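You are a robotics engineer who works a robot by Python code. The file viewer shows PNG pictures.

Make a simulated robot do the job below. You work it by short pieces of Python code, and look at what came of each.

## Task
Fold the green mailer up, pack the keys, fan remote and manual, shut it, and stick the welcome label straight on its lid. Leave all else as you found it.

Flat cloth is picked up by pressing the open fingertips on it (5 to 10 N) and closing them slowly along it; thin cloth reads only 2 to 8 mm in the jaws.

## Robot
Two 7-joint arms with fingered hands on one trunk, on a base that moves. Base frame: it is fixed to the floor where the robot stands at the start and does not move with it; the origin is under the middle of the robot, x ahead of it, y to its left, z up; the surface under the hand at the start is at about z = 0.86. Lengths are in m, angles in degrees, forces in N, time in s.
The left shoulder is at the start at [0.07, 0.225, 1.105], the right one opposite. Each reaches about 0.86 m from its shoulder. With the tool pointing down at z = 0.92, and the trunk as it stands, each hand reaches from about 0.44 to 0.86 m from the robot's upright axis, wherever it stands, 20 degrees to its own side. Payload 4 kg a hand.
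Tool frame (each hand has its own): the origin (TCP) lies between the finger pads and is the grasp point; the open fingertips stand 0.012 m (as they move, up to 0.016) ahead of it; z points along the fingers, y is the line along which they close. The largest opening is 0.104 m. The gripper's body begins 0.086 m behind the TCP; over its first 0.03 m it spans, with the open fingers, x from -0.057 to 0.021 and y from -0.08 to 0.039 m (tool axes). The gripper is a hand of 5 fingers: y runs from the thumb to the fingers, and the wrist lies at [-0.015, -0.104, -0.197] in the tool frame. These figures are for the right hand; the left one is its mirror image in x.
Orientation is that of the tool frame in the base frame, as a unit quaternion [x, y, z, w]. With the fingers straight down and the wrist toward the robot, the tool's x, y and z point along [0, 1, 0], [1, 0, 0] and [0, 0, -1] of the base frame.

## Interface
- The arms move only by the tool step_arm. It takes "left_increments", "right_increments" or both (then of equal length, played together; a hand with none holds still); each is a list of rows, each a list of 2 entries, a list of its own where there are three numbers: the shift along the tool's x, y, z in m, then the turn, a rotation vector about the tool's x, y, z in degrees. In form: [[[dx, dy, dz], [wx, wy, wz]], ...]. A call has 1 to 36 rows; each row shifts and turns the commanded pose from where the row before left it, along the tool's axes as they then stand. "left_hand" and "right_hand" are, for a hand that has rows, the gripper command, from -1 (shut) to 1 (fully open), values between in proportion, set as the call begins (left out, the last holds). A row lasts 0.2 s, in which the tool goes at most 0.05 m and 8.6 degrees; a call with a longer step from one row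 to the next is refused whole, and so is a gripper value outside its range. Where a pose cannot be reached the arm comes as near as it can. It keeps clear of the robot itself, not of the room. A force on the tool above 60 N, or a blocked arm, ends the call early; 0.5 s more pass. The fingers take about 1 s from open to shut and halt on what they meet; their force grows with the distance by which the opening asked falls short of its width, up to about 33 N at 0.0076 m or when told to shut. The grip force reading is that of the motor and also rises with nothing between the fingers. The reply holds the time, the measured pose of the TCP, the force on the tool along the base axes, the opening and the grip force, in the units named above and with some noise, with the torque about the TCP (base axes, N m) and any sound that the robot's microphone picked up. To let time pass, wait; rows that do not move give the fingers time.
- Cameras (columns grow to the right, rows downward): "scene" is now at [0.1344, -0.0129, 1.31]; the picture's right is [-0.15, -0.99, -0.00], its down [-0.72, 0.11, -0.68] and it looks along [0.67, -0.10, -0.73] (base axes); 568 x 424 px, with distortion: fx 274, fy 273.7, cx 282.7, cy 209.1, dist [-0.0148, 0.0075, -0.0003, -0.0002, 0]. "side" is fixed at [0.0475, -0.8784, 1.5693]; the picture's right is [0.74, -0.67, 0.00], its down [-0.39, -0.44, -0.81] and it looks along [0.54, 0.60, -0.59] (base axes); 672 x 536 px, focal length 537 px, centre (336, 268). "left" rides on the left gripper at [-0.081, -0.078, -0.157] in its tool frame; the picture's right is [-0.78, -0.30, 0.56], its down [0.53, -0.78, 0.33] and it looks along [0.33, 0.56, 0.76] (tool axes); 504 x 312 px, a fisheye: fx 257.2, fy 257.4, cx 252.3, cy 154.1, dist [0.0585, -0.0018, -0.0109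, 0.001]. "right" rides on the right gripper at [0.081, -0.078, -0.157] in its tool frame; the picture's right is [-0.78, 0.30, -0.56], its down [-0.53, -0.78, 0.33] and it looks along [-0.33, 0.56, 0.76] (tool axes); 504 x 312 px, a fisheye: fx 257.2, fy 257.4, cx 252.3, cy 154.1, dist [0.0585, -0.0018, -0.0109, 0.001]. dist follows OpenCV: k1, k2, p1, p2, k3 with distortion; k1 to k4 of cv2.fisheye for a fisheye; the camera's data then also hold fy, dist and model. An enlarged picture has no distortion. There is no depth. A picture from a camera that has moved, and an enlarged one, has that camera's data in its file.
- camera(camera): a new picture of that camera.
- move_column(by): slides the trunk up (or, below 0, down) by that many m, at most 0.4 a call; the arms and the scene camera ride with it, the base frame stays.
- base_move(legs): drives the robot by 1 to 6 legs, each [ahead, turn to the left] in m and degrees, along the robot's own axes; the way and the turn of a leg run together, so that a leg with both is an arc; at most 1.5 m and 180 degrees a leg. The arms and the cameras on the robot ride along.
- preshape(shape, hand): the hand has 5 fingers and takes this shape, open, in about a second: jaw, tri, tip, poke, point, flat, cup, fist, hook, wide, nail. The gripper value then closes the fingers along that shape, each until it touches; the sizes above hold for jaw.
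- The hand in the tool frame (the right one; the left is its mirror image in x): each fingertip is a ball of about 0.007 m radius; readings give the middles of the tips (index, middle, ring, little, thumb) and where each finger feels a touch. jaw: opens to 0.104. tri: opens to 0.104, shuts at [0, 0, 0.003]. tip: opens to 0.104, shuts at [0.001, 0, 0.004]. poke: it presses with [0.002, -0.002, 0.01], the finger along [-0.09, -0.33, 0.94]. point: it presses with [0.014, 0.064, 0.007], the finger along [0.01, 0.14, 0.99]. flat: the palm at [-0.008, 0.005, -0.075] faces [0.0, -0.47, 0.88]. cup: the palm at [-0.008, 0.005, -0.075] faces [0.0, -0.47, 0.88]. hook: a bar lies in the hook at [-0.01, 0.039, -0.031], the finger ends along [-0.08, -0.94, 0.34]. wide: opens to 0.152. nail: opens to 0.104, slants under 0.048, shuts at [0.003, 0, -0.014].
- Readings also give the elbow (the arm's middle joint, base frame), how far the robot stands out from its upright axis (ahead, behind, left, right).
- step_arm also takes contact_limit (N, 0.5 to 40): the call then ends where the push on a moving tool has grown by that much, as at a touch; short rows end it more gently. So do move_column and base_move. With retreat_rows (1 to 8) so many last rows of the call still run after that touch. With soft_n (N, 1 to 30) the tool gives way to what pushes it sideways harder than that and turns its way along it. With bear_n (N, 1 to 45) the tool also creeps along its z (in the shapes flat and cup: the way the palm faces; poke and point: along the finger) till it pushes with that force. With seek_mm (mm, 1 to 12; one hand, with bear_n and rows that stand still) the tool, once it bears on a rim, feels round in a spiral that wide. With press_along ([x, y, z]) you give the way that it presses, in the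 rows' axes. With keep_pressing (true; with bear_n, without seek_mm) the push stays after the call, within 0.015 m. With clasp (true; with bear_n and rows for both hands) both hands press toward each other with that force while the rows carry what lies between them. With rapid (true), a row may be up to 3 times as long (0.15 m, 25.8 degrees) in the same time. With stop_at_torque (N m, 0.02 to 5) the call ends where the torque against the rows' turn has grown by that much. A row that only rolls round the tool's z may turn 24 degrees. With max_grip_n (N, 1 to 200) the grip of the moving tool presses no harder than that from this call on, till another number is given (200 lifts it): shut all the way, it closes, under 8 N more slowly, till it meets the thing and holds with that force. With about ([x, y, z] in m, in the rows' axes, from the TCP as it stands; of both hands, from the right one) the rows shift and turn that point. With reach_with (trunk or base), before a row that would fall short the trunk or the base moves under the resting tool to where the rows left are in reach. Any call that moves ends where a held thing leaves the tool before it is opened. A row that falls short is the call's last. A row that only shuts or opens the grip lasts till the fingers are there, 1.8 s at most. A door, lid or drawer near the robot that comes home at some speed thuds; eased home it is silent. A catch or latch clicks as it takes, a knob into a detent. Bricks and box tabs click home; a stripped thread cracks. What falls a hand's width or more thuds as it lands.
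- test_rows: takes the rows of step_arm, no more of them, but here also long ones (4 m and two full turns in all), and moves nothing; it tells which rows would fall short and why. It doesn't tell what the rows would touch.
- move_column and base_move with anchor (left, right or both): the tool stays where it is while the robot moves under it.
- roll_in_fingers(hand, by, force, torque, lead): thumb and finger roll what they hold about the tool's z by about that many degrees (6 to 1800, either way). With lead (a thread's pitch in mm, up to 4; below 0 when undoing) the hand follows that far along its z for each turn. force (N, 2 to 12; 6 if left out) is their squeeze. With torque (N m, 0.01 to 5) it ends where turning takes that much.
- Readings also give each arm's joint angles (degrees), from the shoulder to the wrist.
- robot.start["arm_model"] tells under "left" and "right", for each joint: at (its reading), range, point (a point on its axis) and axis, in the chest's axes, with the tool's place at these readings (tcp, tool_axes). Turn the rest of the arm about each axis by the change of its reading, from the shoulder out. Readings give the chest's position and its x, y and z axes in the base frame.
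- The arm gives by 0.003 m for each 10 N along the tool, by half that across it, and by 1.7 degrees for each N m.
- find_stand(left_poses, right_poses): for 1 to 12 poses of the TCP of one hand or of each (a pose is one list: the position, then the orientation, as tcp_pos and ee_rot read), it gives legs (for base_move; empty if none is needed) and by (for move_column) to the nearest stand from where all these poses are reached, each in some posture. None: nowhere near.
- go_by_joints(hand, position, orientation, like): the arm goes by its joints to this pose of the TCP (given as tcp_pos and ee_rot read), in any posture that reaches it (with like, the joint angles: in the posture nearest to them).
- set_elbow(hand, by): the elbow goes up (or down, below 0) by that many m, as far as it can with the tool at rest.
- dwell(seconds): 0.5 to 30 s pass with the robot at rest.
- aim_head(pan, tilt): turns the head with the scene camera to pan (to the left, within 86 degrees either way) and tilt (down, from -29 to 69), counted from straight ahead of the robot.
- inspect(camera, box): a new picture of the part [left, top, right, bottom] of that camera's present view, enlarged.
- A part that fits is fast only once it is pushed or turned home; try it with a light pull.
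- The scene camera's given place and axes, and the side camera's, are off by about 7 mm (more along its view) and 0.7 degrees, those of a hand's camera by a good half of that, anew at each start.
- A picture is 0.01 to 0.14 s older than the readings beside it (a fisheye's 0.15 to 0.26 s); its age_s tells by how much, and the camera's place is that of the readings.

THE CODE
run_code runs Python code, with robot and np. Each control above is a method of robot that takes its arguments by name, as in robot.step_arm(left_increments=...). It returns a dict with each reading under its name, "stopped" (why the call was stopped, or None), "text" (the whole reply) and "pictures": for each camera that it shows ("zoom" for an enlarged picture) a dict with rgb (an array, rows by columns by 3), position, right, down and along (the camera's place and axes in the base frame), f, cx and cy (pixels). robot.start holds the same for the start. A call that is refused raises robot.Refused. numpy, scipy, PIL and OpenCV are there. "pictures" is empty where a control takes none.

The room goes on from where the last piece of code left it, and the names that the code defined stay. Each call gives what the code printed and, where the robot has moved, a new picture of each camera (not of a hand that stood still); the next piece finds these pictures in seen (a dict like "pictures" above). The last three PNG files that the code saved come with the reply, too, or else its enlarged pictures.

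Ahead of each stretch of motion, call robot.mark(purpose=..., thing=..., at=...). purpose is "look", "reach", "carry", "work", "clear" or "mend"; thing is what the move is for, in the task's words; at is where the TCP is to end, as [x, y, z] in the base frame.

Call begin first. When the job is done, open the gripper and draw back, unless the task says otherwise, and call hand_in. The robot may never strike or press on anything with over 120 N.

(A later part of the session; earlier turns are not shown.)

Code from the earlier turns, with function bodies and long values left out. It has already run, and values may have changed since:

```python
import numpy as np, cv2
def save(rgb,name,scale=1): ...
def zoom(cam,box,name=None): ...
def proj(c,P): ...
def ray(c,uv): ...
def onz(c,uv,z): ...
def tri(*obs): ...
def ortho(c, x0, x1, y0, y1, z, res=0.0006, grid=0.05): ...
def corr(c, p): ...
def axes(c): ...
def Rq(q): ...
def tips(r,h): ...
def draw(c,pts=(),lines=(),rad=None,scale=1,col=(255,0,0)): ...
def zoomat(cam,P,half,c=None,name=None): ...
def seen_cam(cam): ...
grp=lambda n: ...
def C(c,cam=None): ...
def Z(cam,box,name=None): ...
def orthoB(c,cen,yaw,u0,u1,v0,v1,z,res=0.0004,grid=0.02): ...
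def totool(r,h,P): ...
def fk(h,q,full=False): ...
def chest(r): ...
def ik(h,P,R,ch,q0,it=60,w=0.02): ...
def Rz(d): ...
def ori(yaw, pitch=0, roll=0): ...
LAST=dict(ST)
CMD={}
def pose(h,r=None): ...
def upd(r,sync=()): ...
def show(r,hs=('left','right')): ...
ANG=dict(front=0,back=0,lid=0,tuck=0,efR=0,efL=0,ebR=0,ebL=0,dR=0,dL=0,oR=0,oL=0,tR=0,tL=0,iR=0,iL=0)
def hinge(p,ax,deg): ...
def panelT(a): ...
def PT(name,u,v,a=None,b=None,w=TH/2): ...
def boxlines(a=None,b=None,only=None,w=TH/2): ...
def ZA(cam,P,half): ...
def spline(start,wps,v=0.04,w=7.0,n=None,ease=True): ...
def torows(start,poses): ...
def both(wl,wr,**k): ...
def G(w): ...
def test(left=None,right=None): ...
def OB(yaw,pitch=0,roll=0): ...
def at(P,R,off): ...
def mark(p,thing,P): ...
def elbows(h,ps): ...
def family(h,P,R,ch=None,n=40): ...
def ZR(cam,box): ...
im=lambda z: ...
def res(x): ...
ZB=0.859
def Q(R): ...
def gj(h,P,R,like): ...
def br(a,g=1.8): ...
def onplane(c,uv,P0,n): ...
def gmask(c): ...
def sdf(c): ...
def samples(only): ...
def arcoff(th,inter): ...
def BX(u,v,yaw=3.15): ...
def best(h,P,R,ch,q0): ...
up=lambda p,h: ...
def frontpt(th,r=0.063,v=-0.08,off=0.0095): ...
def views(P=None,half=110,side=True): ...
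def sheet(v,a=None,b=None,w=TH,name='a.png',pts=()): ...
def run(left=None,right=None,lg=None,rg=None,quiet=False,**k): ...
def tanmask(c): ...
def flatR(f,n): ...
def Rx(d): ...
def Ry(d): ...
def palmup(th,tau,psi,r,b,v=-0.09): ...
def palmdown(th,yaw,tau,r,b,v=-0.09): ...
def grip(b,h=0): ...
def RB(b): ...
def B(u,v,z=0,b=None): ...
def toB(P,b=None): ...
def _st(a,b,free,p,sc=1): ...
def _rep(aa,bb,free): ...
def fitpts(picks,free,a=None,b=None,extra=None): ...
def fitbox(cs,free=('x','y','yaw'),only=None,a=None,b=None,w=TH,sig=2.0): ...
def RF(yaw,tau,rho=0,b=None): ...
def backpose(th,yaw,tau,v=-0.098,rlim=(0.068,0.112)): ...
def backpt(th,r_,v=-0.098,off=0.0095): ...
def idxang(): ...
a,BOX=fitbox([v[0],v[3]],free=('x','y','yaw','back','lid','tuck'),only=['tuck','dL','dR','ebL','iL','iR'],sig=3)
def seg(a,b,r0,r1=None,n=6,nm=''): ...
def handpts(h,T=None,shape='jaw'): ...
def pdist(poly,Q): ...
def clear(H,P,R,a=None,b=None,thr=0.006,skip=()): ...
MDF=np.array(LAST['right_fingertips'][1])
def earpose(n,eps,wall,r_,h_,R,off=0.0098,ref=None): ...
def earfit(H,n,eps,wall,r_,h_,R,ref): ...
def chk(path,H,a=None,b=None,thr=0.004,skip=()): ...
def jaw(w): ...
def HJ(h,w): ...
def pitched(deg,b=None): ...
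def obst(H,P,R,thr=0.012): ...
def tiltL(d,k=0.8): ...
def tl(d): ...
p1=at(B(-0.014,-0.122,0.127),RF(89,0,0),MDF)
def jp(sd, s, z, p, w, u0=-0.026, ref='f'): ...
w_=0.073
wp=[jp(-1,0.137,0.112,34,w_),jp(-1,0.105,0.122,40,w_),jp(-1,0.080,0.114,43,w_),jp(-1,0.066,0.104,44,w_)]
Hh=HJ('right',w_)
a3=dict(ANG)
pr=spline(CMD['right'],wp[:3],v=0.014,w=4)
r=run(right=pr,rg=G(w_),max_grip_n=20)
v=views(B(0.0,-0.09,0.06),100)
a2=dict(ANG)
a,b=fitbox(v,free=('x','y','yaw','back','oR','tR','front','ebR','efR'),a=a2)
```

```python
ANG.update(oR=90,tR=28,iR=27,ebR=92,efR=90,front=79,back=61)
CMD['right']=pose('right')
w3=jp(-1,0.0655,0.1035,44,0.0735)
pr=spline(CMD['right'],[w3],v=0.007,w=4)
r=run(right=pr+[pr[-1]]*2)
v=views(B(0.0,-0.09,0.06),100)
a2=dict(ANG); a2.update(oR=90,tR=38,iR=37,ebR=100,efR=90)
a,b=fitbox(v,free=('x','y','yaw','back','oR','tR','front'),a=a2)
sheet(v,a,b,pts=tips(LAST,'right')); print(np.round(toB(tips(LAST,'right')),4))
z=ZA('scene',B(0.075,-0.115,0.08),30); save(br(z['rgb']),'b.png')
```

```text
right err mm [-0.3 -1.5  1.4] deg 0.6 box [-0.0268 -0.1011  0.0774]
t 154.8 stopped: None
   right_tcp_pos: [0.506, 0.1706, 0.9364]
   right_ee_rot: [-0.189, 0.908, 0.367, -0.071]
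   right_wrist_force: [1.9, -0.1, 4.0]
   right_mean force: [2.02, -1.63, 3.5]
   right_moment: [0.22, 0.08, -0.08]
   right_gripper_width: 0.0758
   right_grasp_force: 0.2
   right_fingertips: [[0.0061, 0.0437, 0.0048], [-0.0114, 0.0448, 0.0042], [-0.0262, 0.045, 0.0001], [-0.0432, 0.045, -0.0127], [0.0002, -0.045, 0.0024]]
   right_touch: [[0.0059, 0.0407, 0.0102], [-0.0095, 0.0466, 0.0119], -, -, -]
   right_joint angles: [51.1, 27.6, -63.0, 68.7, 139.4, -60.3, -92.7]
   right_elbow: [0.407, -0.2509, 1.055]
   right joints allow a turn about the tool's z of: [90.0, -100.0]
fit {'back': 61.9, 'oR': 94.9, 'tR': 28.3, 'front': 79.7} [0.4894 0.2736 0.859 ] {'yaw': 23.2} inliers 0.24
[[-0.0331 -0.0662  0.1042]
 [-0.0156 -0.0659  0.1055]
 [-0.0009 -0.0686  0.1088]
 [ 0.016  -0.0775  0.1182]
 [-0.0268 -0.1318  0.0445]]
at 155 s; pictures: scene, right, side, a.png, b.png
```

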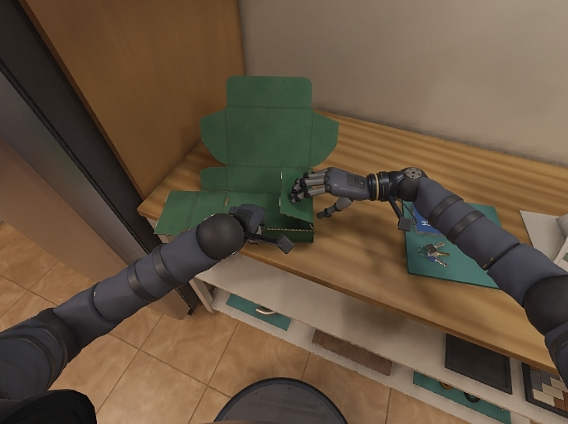

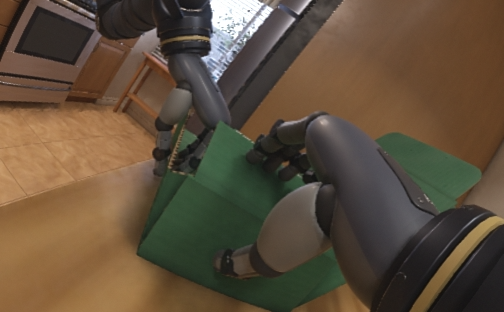

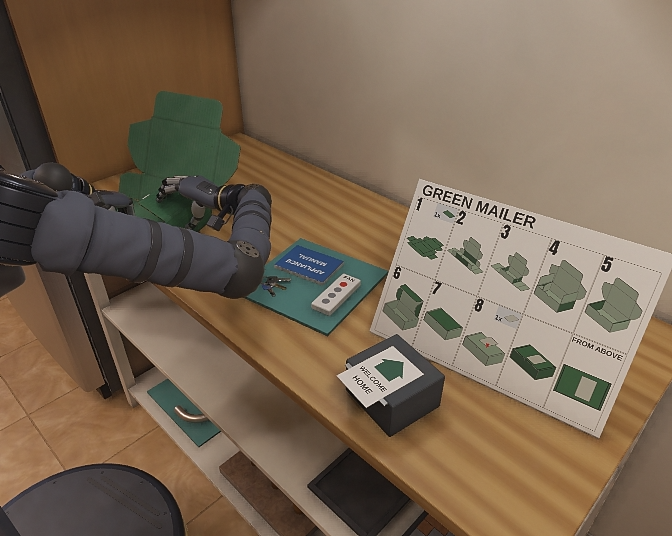

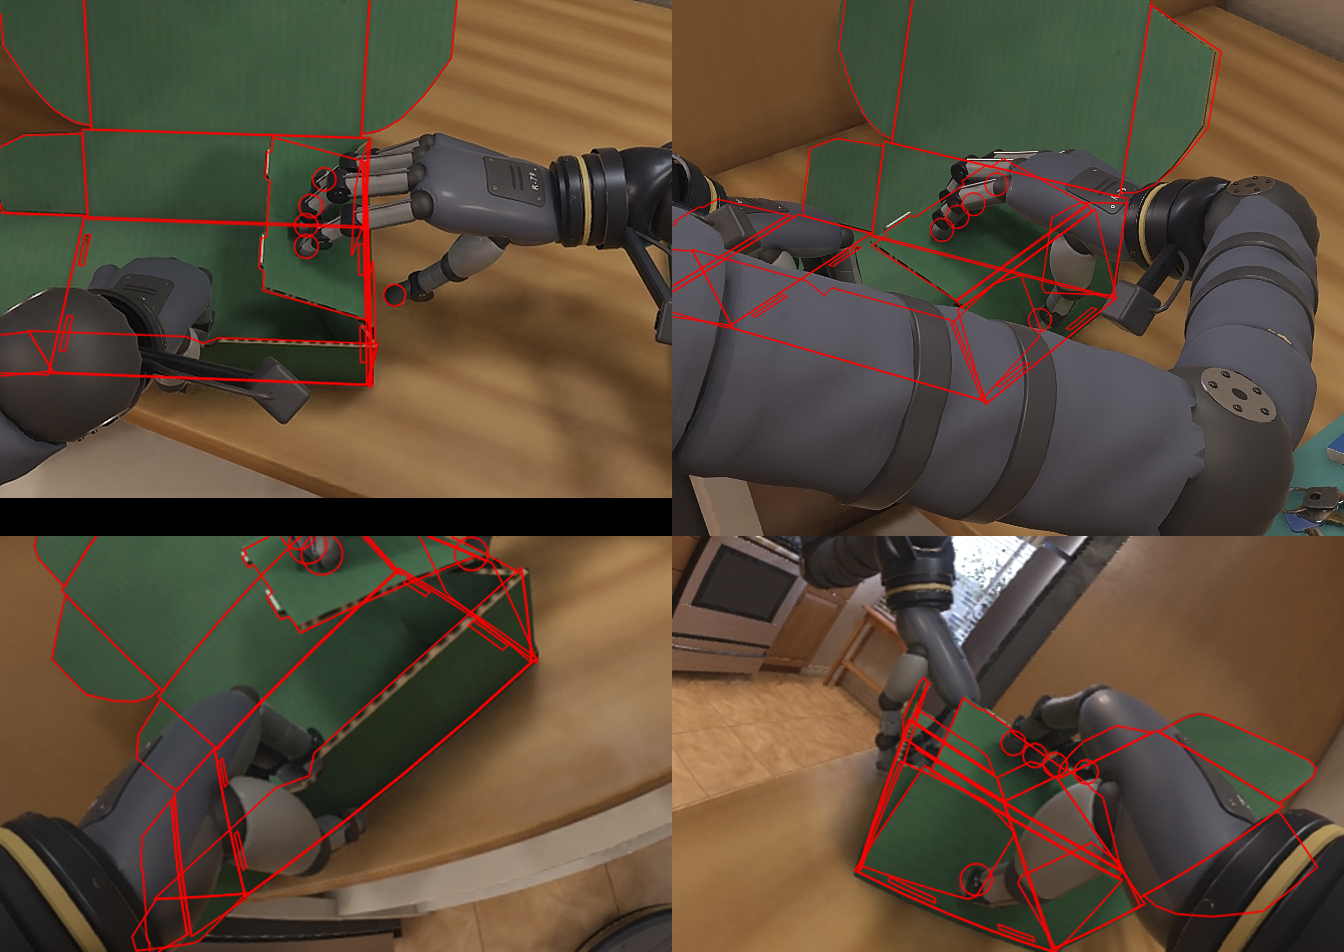

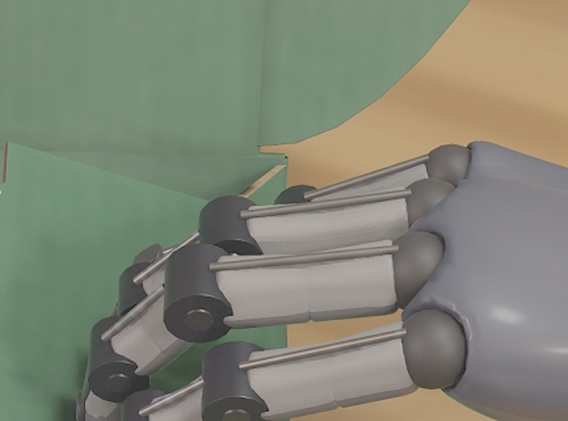

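```python
ANG.update(oR=92,tR=34,iR=37,ebR=108,front=80,back=61.5,lid=-1.5); BOX.update(c=np.array([0.490,0.274,ZB]),yaw=23.3)
pL,RL=pose('left'); print(pL,toB(pL),LAST['left_wrist_force'])
CMD['left']=(pL+np.array([0,0,-0.014]),RL)
def lf(u,v,z,p,w,yaw=0,ref=1): return at(B(u,v,z),OB(yaw,p),jaw(w)[ref]*[0,1,1])
edge=lambda a:toB(PT('tuck',0.373,0,a))
print('edge',edge(ANG))
wA=[(pL+np.array([0,0,0.005]),RL),lf(-0.0865,0.02,0.04,6,0.03,-6,4),lf(-0.0855,0.022,0.062,8,0.03,-4,4),lf(-0.0865,0.022,0.088,12,0.03,-3,4)]
pA=spline(CMD['left'],wA,v=0.016)
wB=[lf(0.03,0.012,0.20,22,0.104,-2),lf(0.15,0.004,0.275,24,0.104),lf(0.222,0.0,0.286,22,0.104),lf(0.243,0.0,0.268,20,0.104),lf(0.246,0.0,0.238,20,0.104)]
pB=spline(wA[-1],wB,v=0.04)
HLo=HJ('left',0.104)
print(len(pA),len(pB)); chk(pA,HJ('left',0.03),thr=0.003); print('B'); chk(pB,HLo,thr=0.01)
wC=[]
for be,li,tu,p in [(70,1,0,24),(80,4,1,30),(88,7,2,36),(91,12,3,40)]:
    a_=dict(ANG); a_.update(back=be,lid=li,tuck=tu); e=edge(a_); R=OB(0,p)
    P=at(PT('tuck',0.373,0,a_),R,[0,0.0525,-0.026]); wC.append(P); print(be,np.round(e,3),clear(HLo,*P,a_,thr=0.015))
pC=spline(wB[-1],wC,v=0.03)
print(robot.test_rows(left_increments=torows(CMD['left'],pA+pB+pC))['text'])
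```

```text
[0.4123 0.2599 0.8731] [-0.07694048  0.01778379  0.0141    ] [-3.0, 0.9, 24.9]
edge [ 2.23002645e-01 -4.20880938e-17  2.59255098e-01]
9 12
0 [-0.077  0.018  0.005] {'base': ('idx', -8.0), 'table': ('th', -7.5)}
1 [-0.077  0.018  0.016] {'base': ('mid', 2.9)}
3 [-0.065  0.017  0.04 ] {'front': ('th', -4.1)}
4 [-0.064  0.019  0.053] {'front': ('th', -8.0)}
5 [-0.063  0.02   0.066] {'front': ('th', -8.0)}
6 [-0.064  0.021  0.08 ] {'front': ('th', -6.2)}
7 [-0.064  0.021  0.091] {'front': ('th', 0.6)}
B
10 [0.189 0.    0.235] {'tuck': ('idx', 6.7)}
11 [0.189 0.    0.222] {'tuck': ('idx', -0.2)}
70 [ 0.174 -0.     0.281] {'tuck': ('lit', -8.2)}
80 [0.112 0.    0.296] {'tuck': ('lit', -8.2)}
88 [0.058 0.    0.297] {'tuck': ('lit', -8.2)}
91 [0.022 0.    0.291] {'tuck': ('lit', -8.2)}
every row is in reach
left fingertips at the last pose, as now bent (base frame): [[0.5, 0.271, 1.097], [0.491, 0.286, 1.097], [0.481, 0.299, 1.098], [0.47, 0.312, 1.108], [0.489, 0.271, 1.09]]
at 155 s; pictures: scene, side
```

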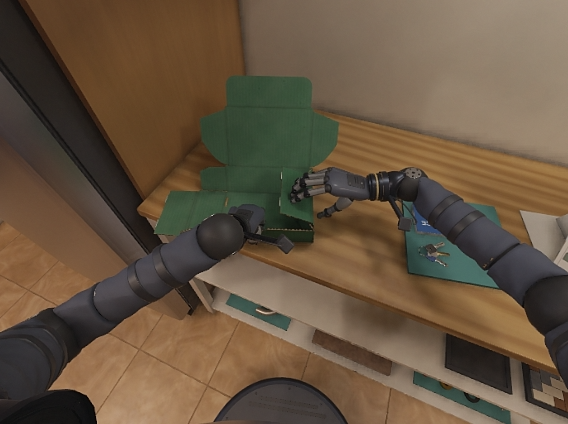

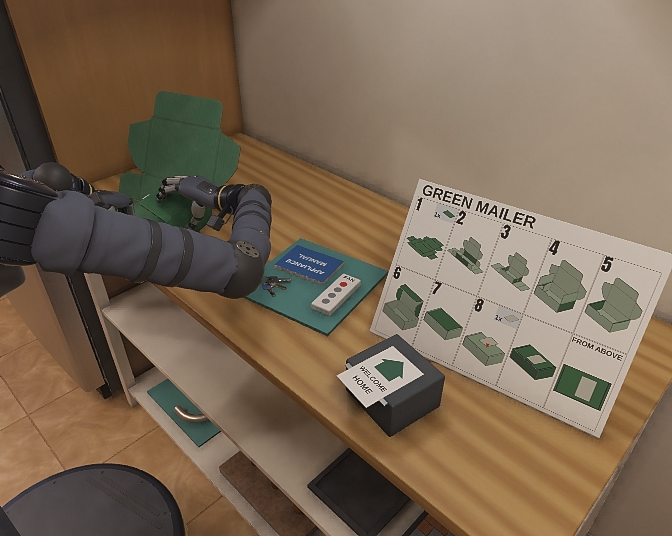

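```python
def hookp(a_,p,gap=0.0):
    R=OB(0,p)
    for y in np.arange(0.055,0.02,-0.0005):
        P=at(PT('tuck',0.373,0,a_),R,[0,y,-0.021]); c=clear(HLo,*P,a_,thr=0.02)
        if y<0.05 and c.get('tuck',('',99))[1]>=gap*1000: return P,y,c
    return P,y,c
hk,y,c=hookp(ANG,20,0.006); print(y,c,np.round(toB(hk[0]+hk[1]@jaw(0.104)[1]),3))
wB=[lf(0.03,0.012,0.20,22,0.104,-2),lf(0.15,0.004,0.275,24,0.104),lf(0.226,0.0,0.288,22,0.104),lf(0.251,0.0,0.270,20,0.104),hk]
pB=spline(wA[-1],wB,v=0.04); chk(pB,HLo,thr=0.01)
mark('clear','front wall of the mailer',wA[-1][0])
r=run(left=pA,lg=G(0.03))
CMD['left']=pose('left')
print(LAST['right_wrist_force'])
v=views(B(0.0,-0.05,0.06),110)
a,b=fitbox(v,free=('x','y','yaw','back','oR','tR','front'))
sheet(v,a,b,pts=tips(LAST,'right'))
```

```text
0.038499999999999986 {'tuck': ('idx', 6.3)} [ 0.251 -0.011  0.243]
11 [ 0.194 -0.     0.226] {'tuck': ('idx', 6.3)}
left err mm [1.8 0.3 2.3] deg 0.9 box [-0.0628  0.0204  0.0977]
t 157.1 stopped: None
   left_tcp_pos: [0.4242, 0.2679, 0.9567]
   left_ee_rot: [0.569, 0.816, 0.084, 0.052]
   left_wrist_force: [-0.3, -0.3, -0.2]
   left_moment: [-0.02, -0.01, -0.06]
   left_gripper_width: 0.0305
   left_grasp_force: 0.1
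   left_fingertips: [[-0.0066, 0.0225, 0.0043], [0.011, 0.0216, 0.0046], [0.0279, 0.0218, -0.0007], [0.043, 0.0242, -0.0126], [0.0006, -0.0237, 0.0029]]
   left_joint angles: [26.6, 28.8, -43.0, 130.2, 2.8, -96.8, 51.5]
   left_elbow: [0.0913, 0.421, 0.9771]
   left joints allow a turn about the tool's z of: [260.0, -50.0]
[1.3, -0.5, 2.8]
fit {'back': 63.1, 'oR': 93.7, 'tR': 30.6, 'front': 81.6} [0.4953 0.2784 0.859 ] {'yaw': 20.3} inliers 0.29
at 157 s; pictures: scene, left, side, a.png
```

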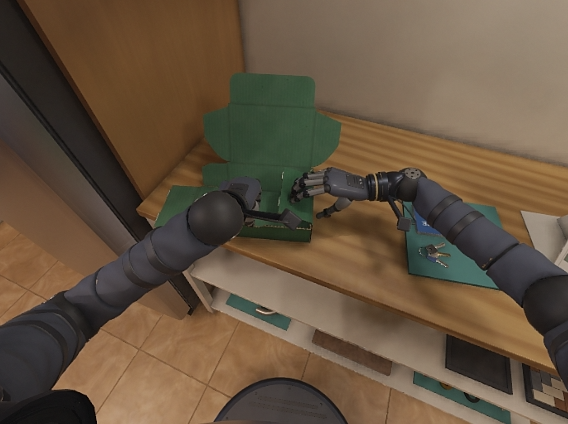

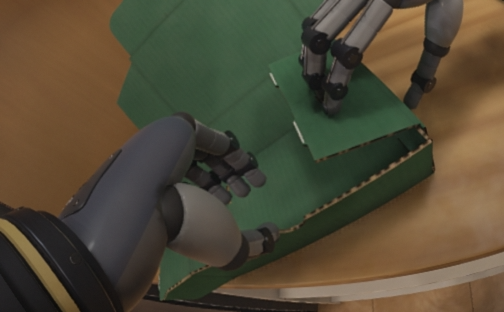

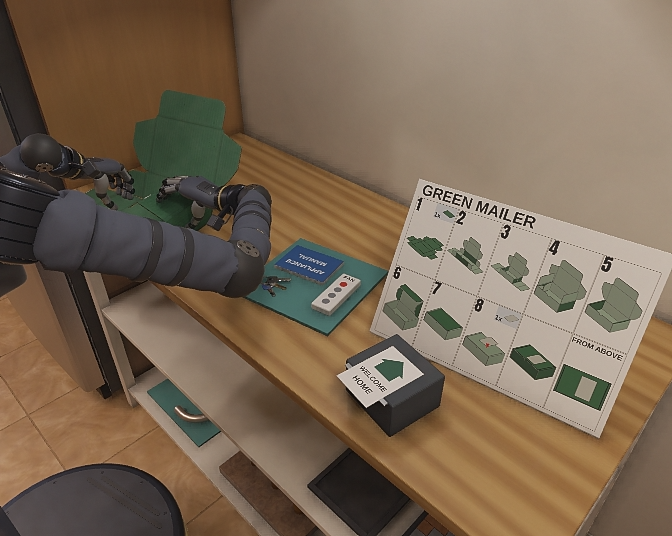

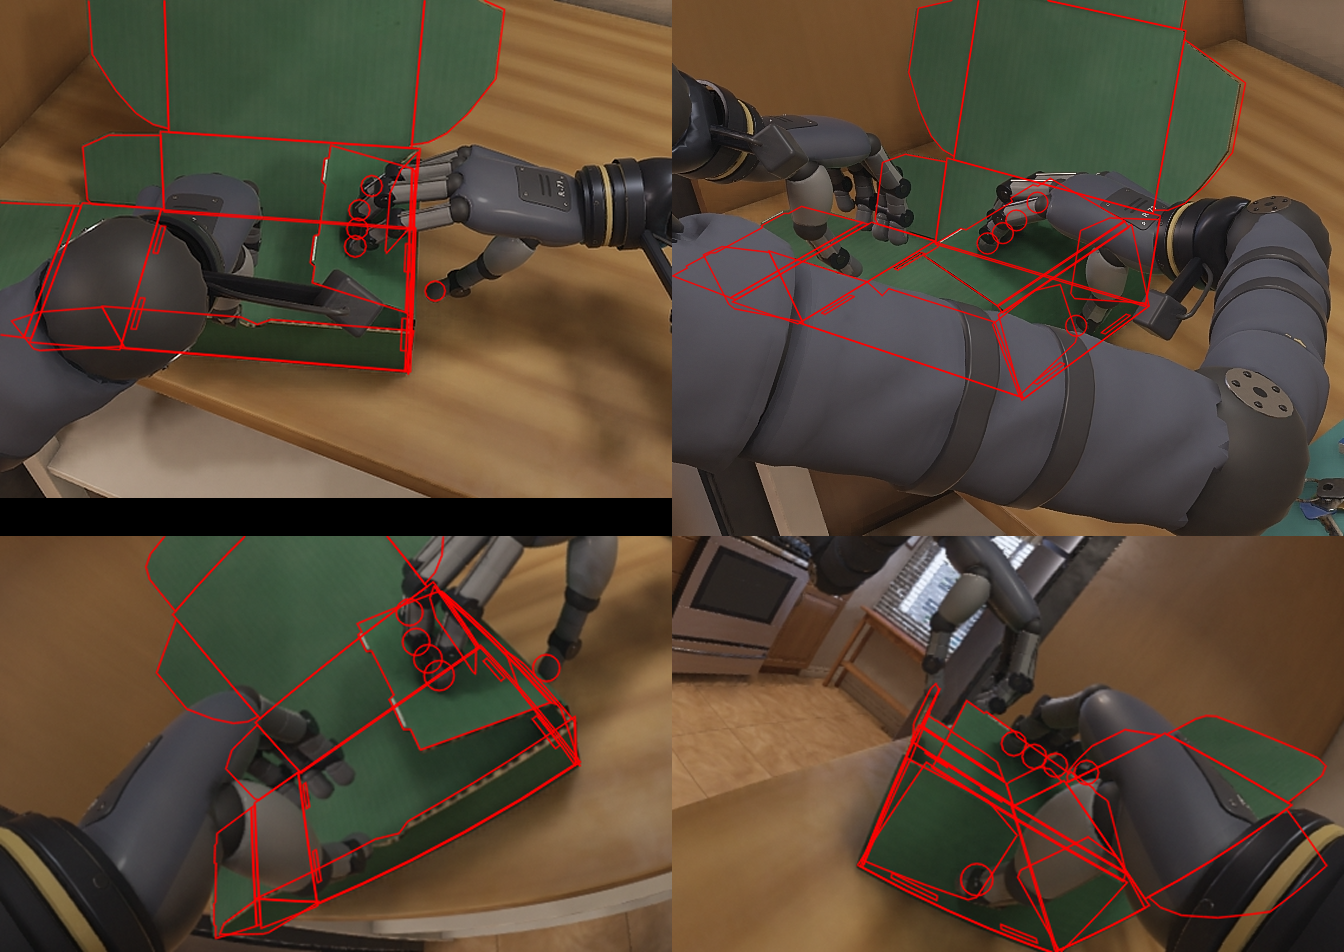

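```python
BOX.update(c=b['c'],yaw=b['yaw']); ANG.update(a); ANG.update(back=62.5)
hk,y,c=hookp(ANG,20,0.006)
wB=[lf(0.04,0.012,0.20,22,0.104,0),lf(0.15,0.004,0.278,24,0.104),lf(0.222,0.0,0.290,22,0.104),lf(0.247,0.0,0.273,20,0.104),hk]
pB=spline(CMD['left'],wB,v=0.04); chk(pB[1:],HLo,thr=0.008)
mark('reach','top edge of the mailer lid',hk[0])
r=run(left=pB,lg=1.0)
v=views(B(0.12,-0.02,0.15),120)
sheet(v,pts=tips(LAST,'left'))
```

```text
10 [0.189 0.    0.229] {'tuck': ('idx', 6.3)}
left err mm [-0.3  0.5 -2.2] deg 0.3 box [0.1894 0.0006 0.2267]
t 159.9 stopped: None
   left_tcp_pos: [0.6727, 0.3447, 1.0857]
   left_ee_rot: [0.564, 0.808, 0.14, 0.098]
   left_wrist_force: [-0.1, 0.4, -0.3]
   left_moment: [-0.01, 0.0, 0.01]
   left_gripper_width: 0.0955
   left_grasp_force: 0.2
   left_fingertips: [[-0.0062, 0.0576, 0.0028], [0.0104, 0.0594, 0.0042], [0.0278, 0.0599, 0.0001], [0.043, 0.055, -0.0184], [-0.0004, -0.0597, 0.0009]]
   left_joint angles: [60.2, 13.9, -37.5, 79.4, 11.9, -75.3, 35.9]
   left_elbow: [0.253, 0.3896, 1.0879]
   left joints allow a turn about the tool's z of: [100.0, -90.0]
at 160 s; pictures: scene, left, side, a.png
```

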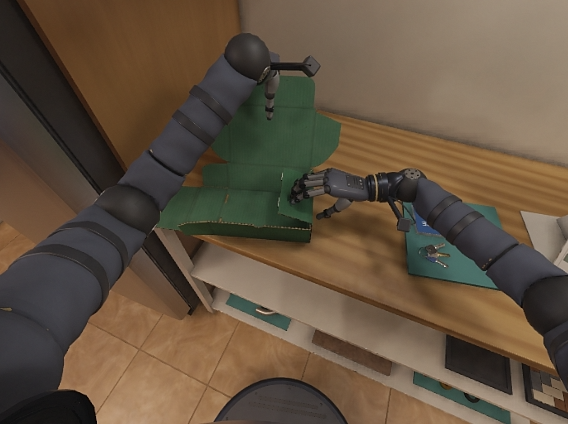

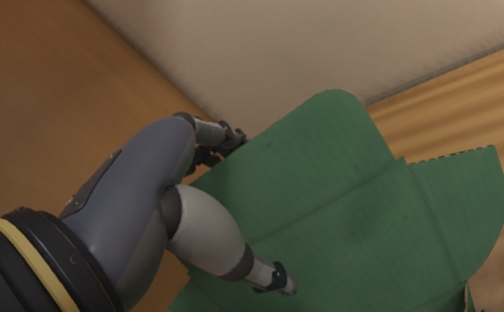

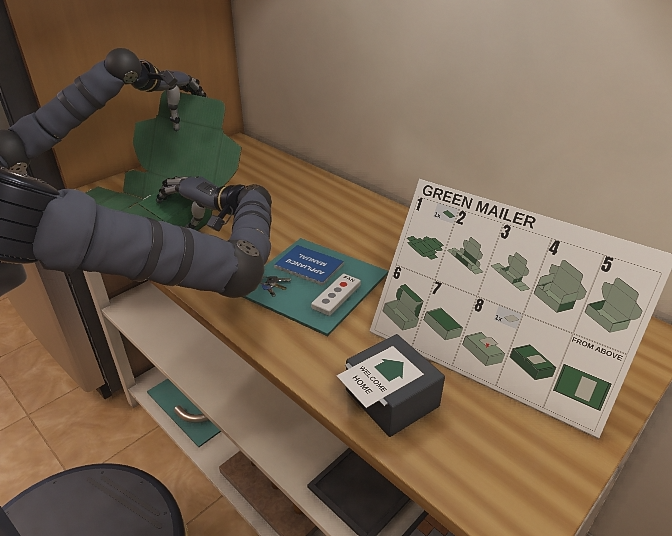

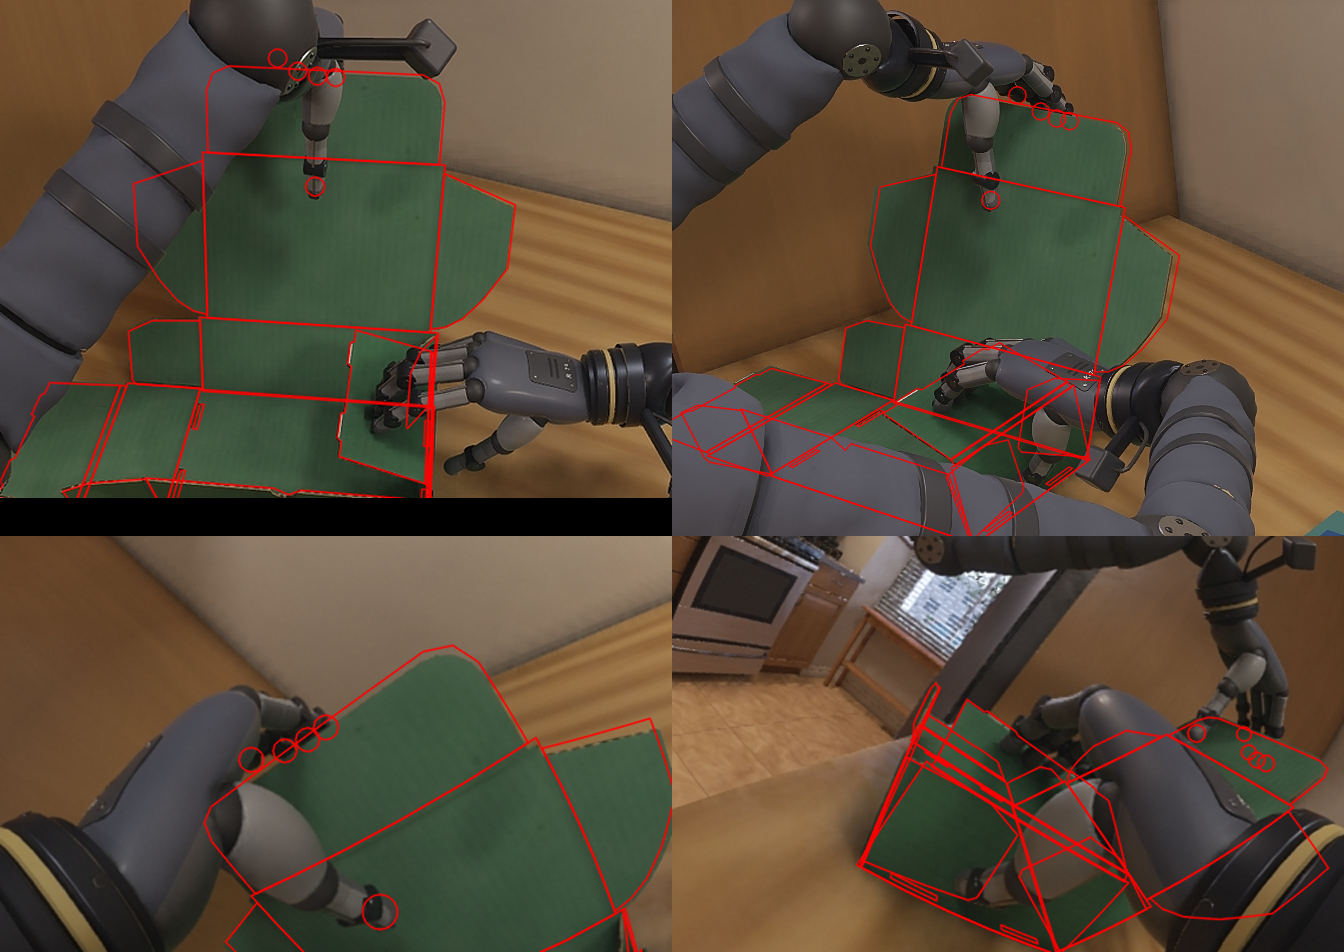

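```python
wC=[]
for be,li,tu,p in [(70,0,0,23),(80,1,0,28),(88,3,1,34)]:
    a_=dict(ANG); a_.update(back=be,lid=li,tuck=tu); P,y,c=hookp(a_,p,0.0); P=(P[0]+P[1]@np.array([0,0,0.004]),P[1]); wC.append(P); print(be,y,c)
pC=spline(CMD['left'],wC,v=0.025)
mark('work','back wall of the mailer, held upright by the lid',wC[-1][0])
r=run(left=pC); print(LAST['right_wrist_force'])
v=views(B(0.03,-0.05,0.08),110)
a,b=fitbox(v,free=('x','y','yaw','back','lid','oR','tR','front'),a=a_)
sheet(v,a,b,pts=tips(LAST,'right'))
```

```text
70 0.04449999999999999 {'tuck': ('idx', 0.4)}
80 0.04449999999999999 {'tuck': ('idx', 0.2)}
88 0.04449999999999999 {'tuck': ('idx', 0.1)}
left err mm [-1.1  0.3 -1.8] deg 0.6 box [0.0503 0.0007 0.2505]
t 162.3 stopped: None
   left_tcp_pos: [0.5422, 0.2965, 1.1095]
   left_ee_rot: [0.546, 0.787, 0.235, 0.167]
   left_wrist_force: [0.5, 0.1, 1.0]
   left_moment: [-0.01, 0.0, -0.05]
   left_gripper_width: 0.0971
   left_grasp_force: 0.1
   left_fingertips: [[-0.0061, 0.0569, 0.0031], [0.0104, 0.0594, 0.0042], [0.0278, 0.0599, 0.0001], [0.0429, 0.0563, -0.0174], [-0.0004, -0.0597, 0.0009]]
   left_touch: [[-0.0074, 0.0375, -0.03], -, -, -, -]
   left_joint angles: [44.7, 23.3, -39.8, 120.2, -2.1, -87.7, 46.5]
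   left_elbow: [0.1779, 0.4214, 1.0238]
   left joints allow a turn about the tool's z of: [250.0, -70.0]
[-0.6, -1.3, 1.5]
fit {'back': 87.7, 'lid': 6.8, 'oR': 90.7, 'tR': 36.4, 'front': 82.7} [0.4933 0.2805 0.859 ] {'yaw': 19.66} inliers 0.27
at 163 s; pictures: scene, left, side, a.png
```

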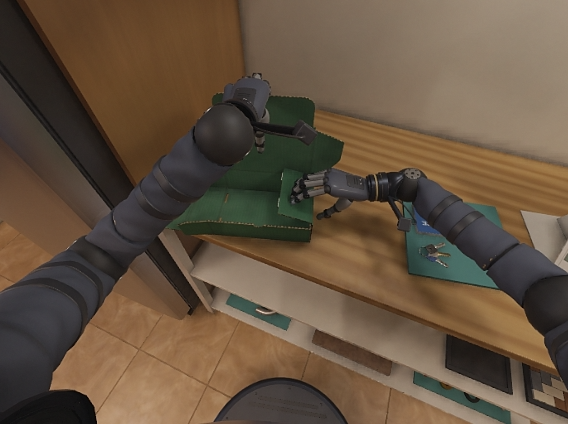

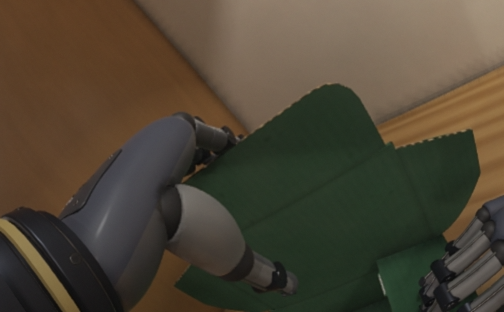

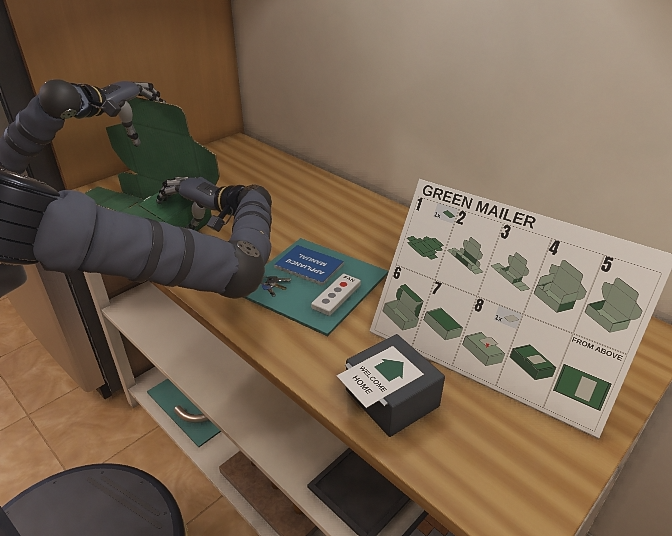

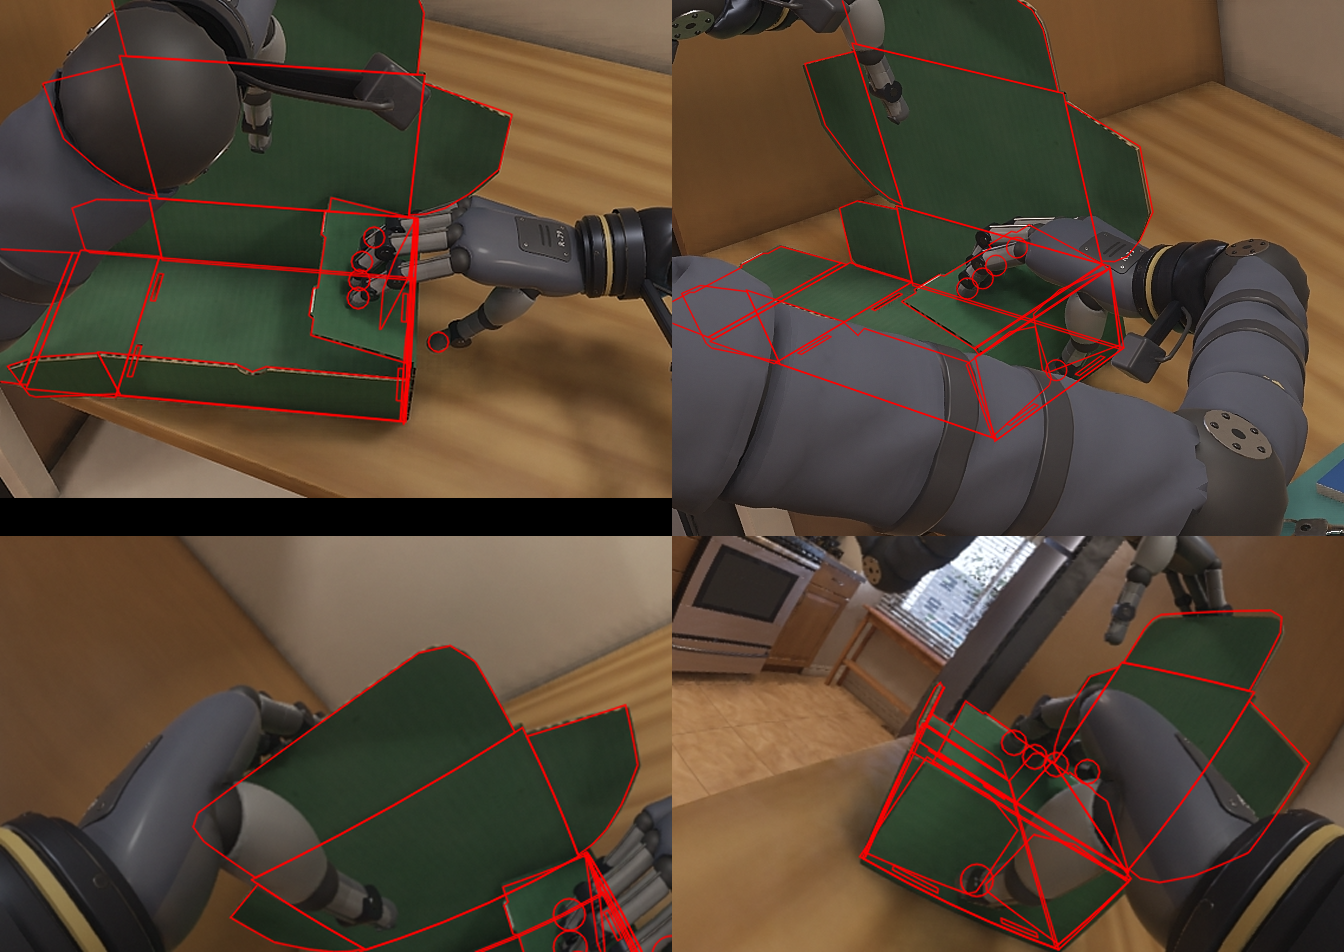

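```python
BOX.update(c=b['c'],yaw=b['yaw']); ANG.update(a); ANG.update(ebR=90)
print(np.round(toB(tips(LAST,'right')),4))
def rollpose(sd,phi,zt,d=0.05,u0=-0.024,st=0.128):
    f=np.radians(phi); t=f/2
    h=np.array([0.1185-0.0065*np.sin(t),0.077+0.0065*np.cos(t)]); F=h+d*np.array([-np.sin(f),np.cos(f)])+0.0088*np.array([np.cos(f),np.sin(f)])
    D=np.array([st-F[0],F[1]-zt]); w=np.linalg.norm(D)-0.015; p=np.degrees(np.arctan2(D[1],D[0]))+np.degrees(0.0015/np.linalg.norm(D))*0
    return jp(sd,F[0],F[1],p,w,u0),w,p
CMD['right']=pose('right')
mark('work','right inner wall of the mailer',rollpose(-1,180,0.027)[0][0])
for phi,zt in ((97,0.039),(120,0.035)):
    P,w_,p=rollpose(-1,phi,zt); print(phi,round(w_,4),round(p,1))
    r=run(right=spline(CMD['right'],[P],n=3,ease=False),rg=G(w_),max_grip_n=14)
v=views(B(0.0,-0.09,0.05),90)
a2=dict(ANG); a2.update(tR=60,iR=60)
a,b=fitbox(v,free=('x','y','yaw','back','lid','oR','tR','front'),a=a2)
sheet(v,a,b,pts=tips(LAST,'right'))
```

```text
[[-0.0335 -0.0738  0.1013]
 [-0.0162 -0.0733  0.1015]
 [-0.0011 -0.0739  0.1056]
 [ 0.0165 -0.0816  0.1149]
 [-0.0232 -0.1392  0.042 ]]
97 0.0641 34.6
right err mm [-0.   0.9 -0. ] deg 0.4 box [-0.0237 -0.0965  0.065 ]
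t 163.8 stopped: None
   right_tcp_pos: [0.5034, 0.1817, 0.924]
   right_ee_rot: [-0.165, 0.94, 0.296, -0.049]
   right_wrist_force: [0.0, -1.4, 3.2]
   right_moment: [0.09, 0.01, 0.01]
   right_gripper_width: 0.0649
   right_grasp_force: 0.1
   right_fingertips: [[0.0061, 0.0389, 0.0044], [-0.0111, 0.0401, 0.0043], [-0.0266, 0.0384, -0.0004], [-0.0418, 0.0416, -0.0119], [-0.0001, -0.0393, 0.0033]]
   right_touch: [[0.006, 0.035, 0.0092], [-0.0104, 0.0394, 0.0115], -, -, -]
   right_joint angles: [54.7, 29.1, -68.8, 75.3, 130.9, -50.7, -82.3]
   right_elbow: [0.4148, -0.2568, 1.0676]
   right joints allow a turn about the tool's z of: [40.0, -110.0]
120 0.0537 23.9
right err mm [ 0.   1.8 -0.6] deg 0.2 box [-0.0234 -0.096   0.0522]
t 165.0 stopped: None
   right_tcp_pos: [0.5036, 0.1822, 0.9112]
   right_ee_rot: [-0.168, 0.964, 0.203, -0.035]
   right_wrist_force: [-0.4, -0.1, 2.9]
   right_moment: [0.01, -0.01, -0.01]
   right_gripper_width: 0.0549
   right_grasp_force: 5.4
   right_fingertips: [[0.006, 0.0361, 0.0036], [-0.0106, 0.036, 0.0036], [-0.0268, 0.0339, -0.0002], [-0.0417, 0.0341, -0.0112], [0.0001, -0.0337, 0.0025]]
   right_touch: [[0.0066, 0.0317, 0.0075], [-0.0105, 0.0313, 0.0084], -, -, [0.0004, -0.0268, 0.005]]
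   right_joint angles: [61.9, 28.8, -77.9, 77.1, 123.4, -47.5, -71.8]
   right_elbow: [0.4318, -0.248, 1.0966]
   right joints allow a turn about the tool's z of: [30.0, -120.0]
fit {'back': 87.5, 'lid': 6.4, 'oR': 90.0, 'tR': 59.4, 'front': 82.7} [0.4939 0.28   0.859 ] {'yaw': 19.55} inliers 0.21
at 165 s; pictures: scene, right, side, a.png
```

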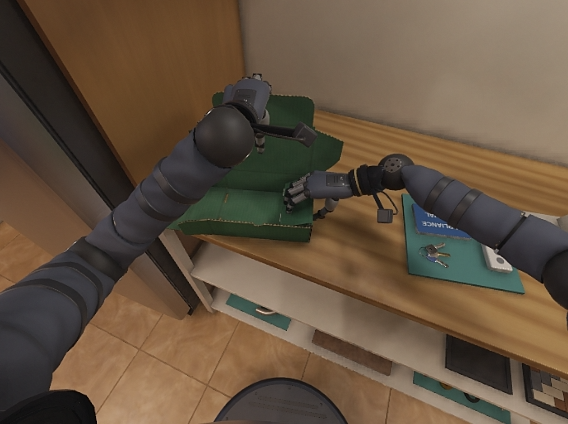

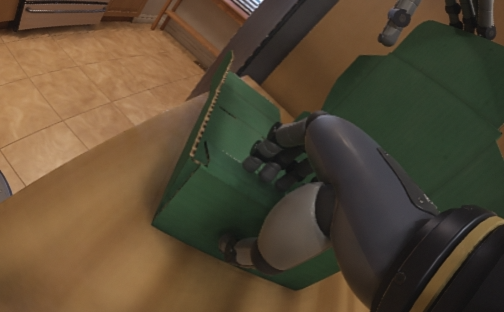

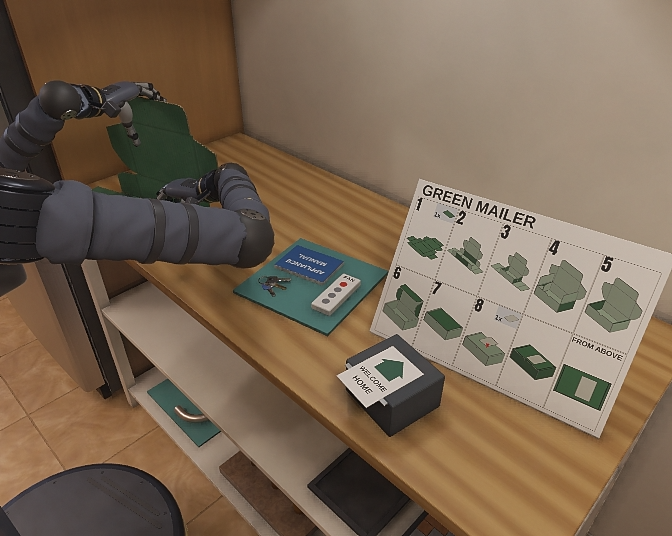

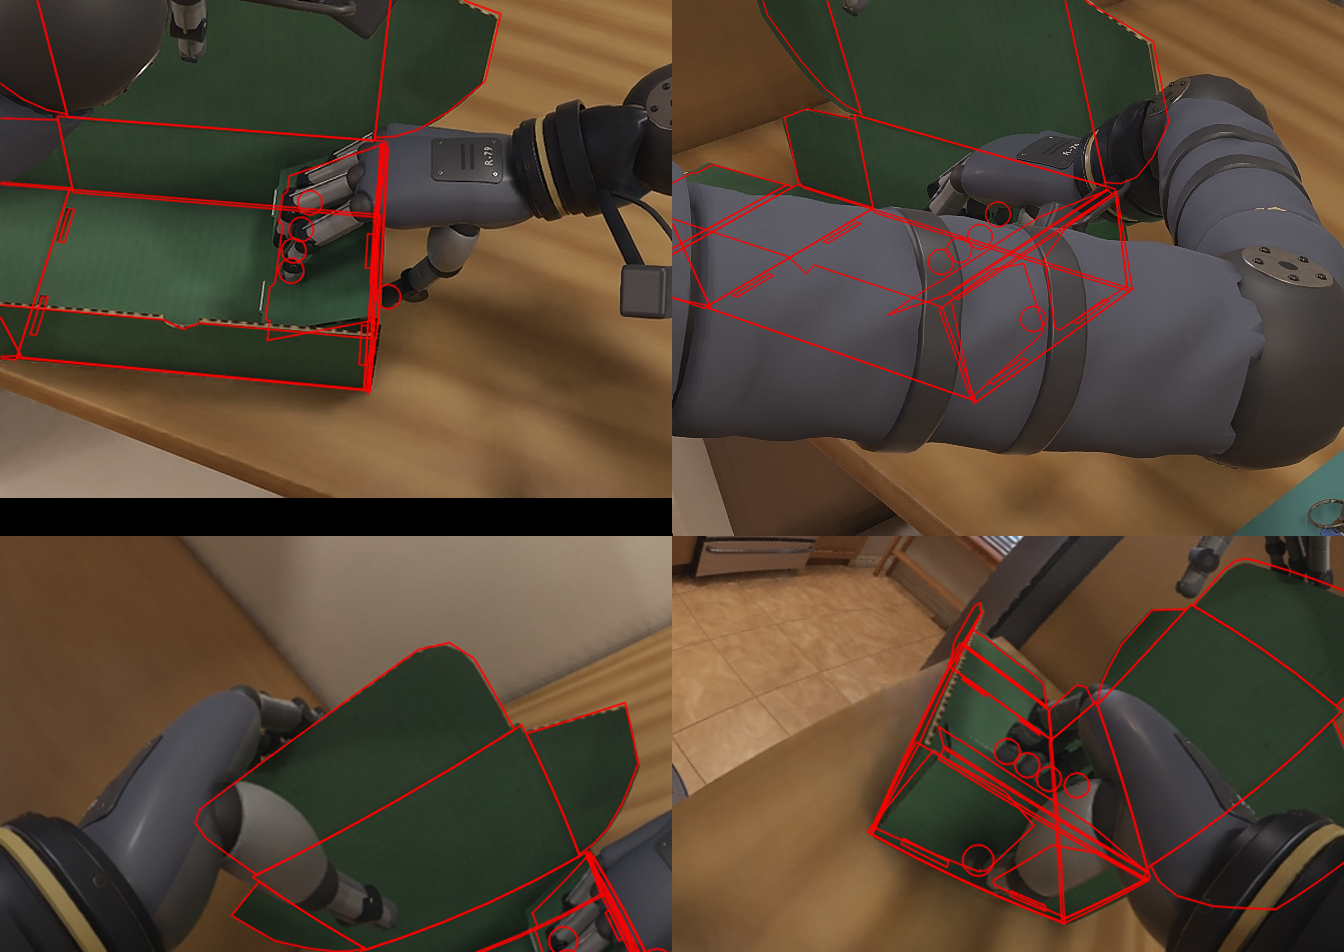

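```python
BOX.update(c=b['c'],yaw=b['yaw'])
for phi,zt in ((143,0.031),(163,0.029)):
    P,w_,p=rollpose(-1,phi,zt); print(phi,round(w_,4),round(p,1))
    r=run(right=spline(CMD['right'],[P],n=3,ease=False),rg=G(w_),max_grip_n=14)
v=views(B(0.0,-0.09,0.04),70)
a2=dict(ANG); a2.update(tR=80,iR=80)
a,b=fitbox(v,free=('x','y','yaw','back','lid','oR','tR','front'),a=a2)
sheet(v,a,b,pts=tips(LAST,'right'))
save(br(v[0]['rgb']),'b.png')
```

```text
143 0.0395 14.3
right err mm [ 0.6  2.7 -0. ] deg 0.2 box [-0.0226 -0.0998  0.0417]
t 168.5 stopped: None
   right_tcp_pos: [0.506, 0.1784, 0.9007]
   right_ee_rot: [-0.17, 0.978, 0.122, -0.02]
   right_wrist_force: [0.6, -0.9, 3.5]
   right_moment: [0.0, 0.02, -0.02]
   right_gripper_width: 0.0428
   right_grasp_force: 5.3
   right_fingertips: [[0.0058, 0.0281, 0.0042], [-0.0113, 0.03, 0.0023], [-0.0277, 0.0309, 0.0003], [-0.0415, 0.0274, -0.0123], [0.0003, -0.0259, 0.003]]
   right_touch: [[0.0068, 0.0241, 0.0062], [-0.0109, 0.0245, 0.0062], -, -, [0.0007, -0.0197, 0.0041]]
   right_joint angles: [67.4, 27.4, -84.3, 78.2, 115.5, -47.3, -62.0]
   right_elbow: [0.4424, -0.235, 1.1198]
   right joints allow a turn about the tool's z of: [20.0, -120.0]
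163 0.0241 5.5
right err mm [ 0.5  2.  -1.2] deg 0.5 box [-0.0229 -0.1067  0.0337]
t 169.6 stopped: None
   right_tcp_pos: [0.508, 0.1718, 0.8927]
   right_ee_rot: [-0.172, 0.984, 0.045, -0.005]
   right_wrist_force: [0.4, -2.3, 2.3]
   right_moment: [0.01, -0.02, 0.0]
   right_gripper_width: 0.0278
   right_grasp_force: 14.0
   right_fingertips: [[0.0057, 0.0192, 0.0033], [-0.0113, 0.0198, 0.0025], [-0.0272, 0.0262, -0.0004], [-0.0436, 0.0209, -0.0118], [0.0001, -0.0129, 0.0013]]
   right_touch: [[0.0058, 0.0138, 0.0036], [-0.0109, 0.0138, 0.0025], -, -, [-0.0001, -0.0077, 0.0013]]
   right_joint angles: [72.3, 25.4, -90.0, 78.7, 108.6, -48.7, -52.8]
   right_elbow: [0.4501, -0.2214, 1.1389]
   right joints allow a turn about the tool's z of: [20.0, -120.0]
fit {'back': 86.7, 'lid': 7.4, 'oR': 91.2, 'tR': 80.4, 'front': 83.5} [0.4935 0.28   0.859 ] {'yaw': 19.81} inliers 0.15
at 170 s; pictures: scene, right, side, a.png, b.png
```

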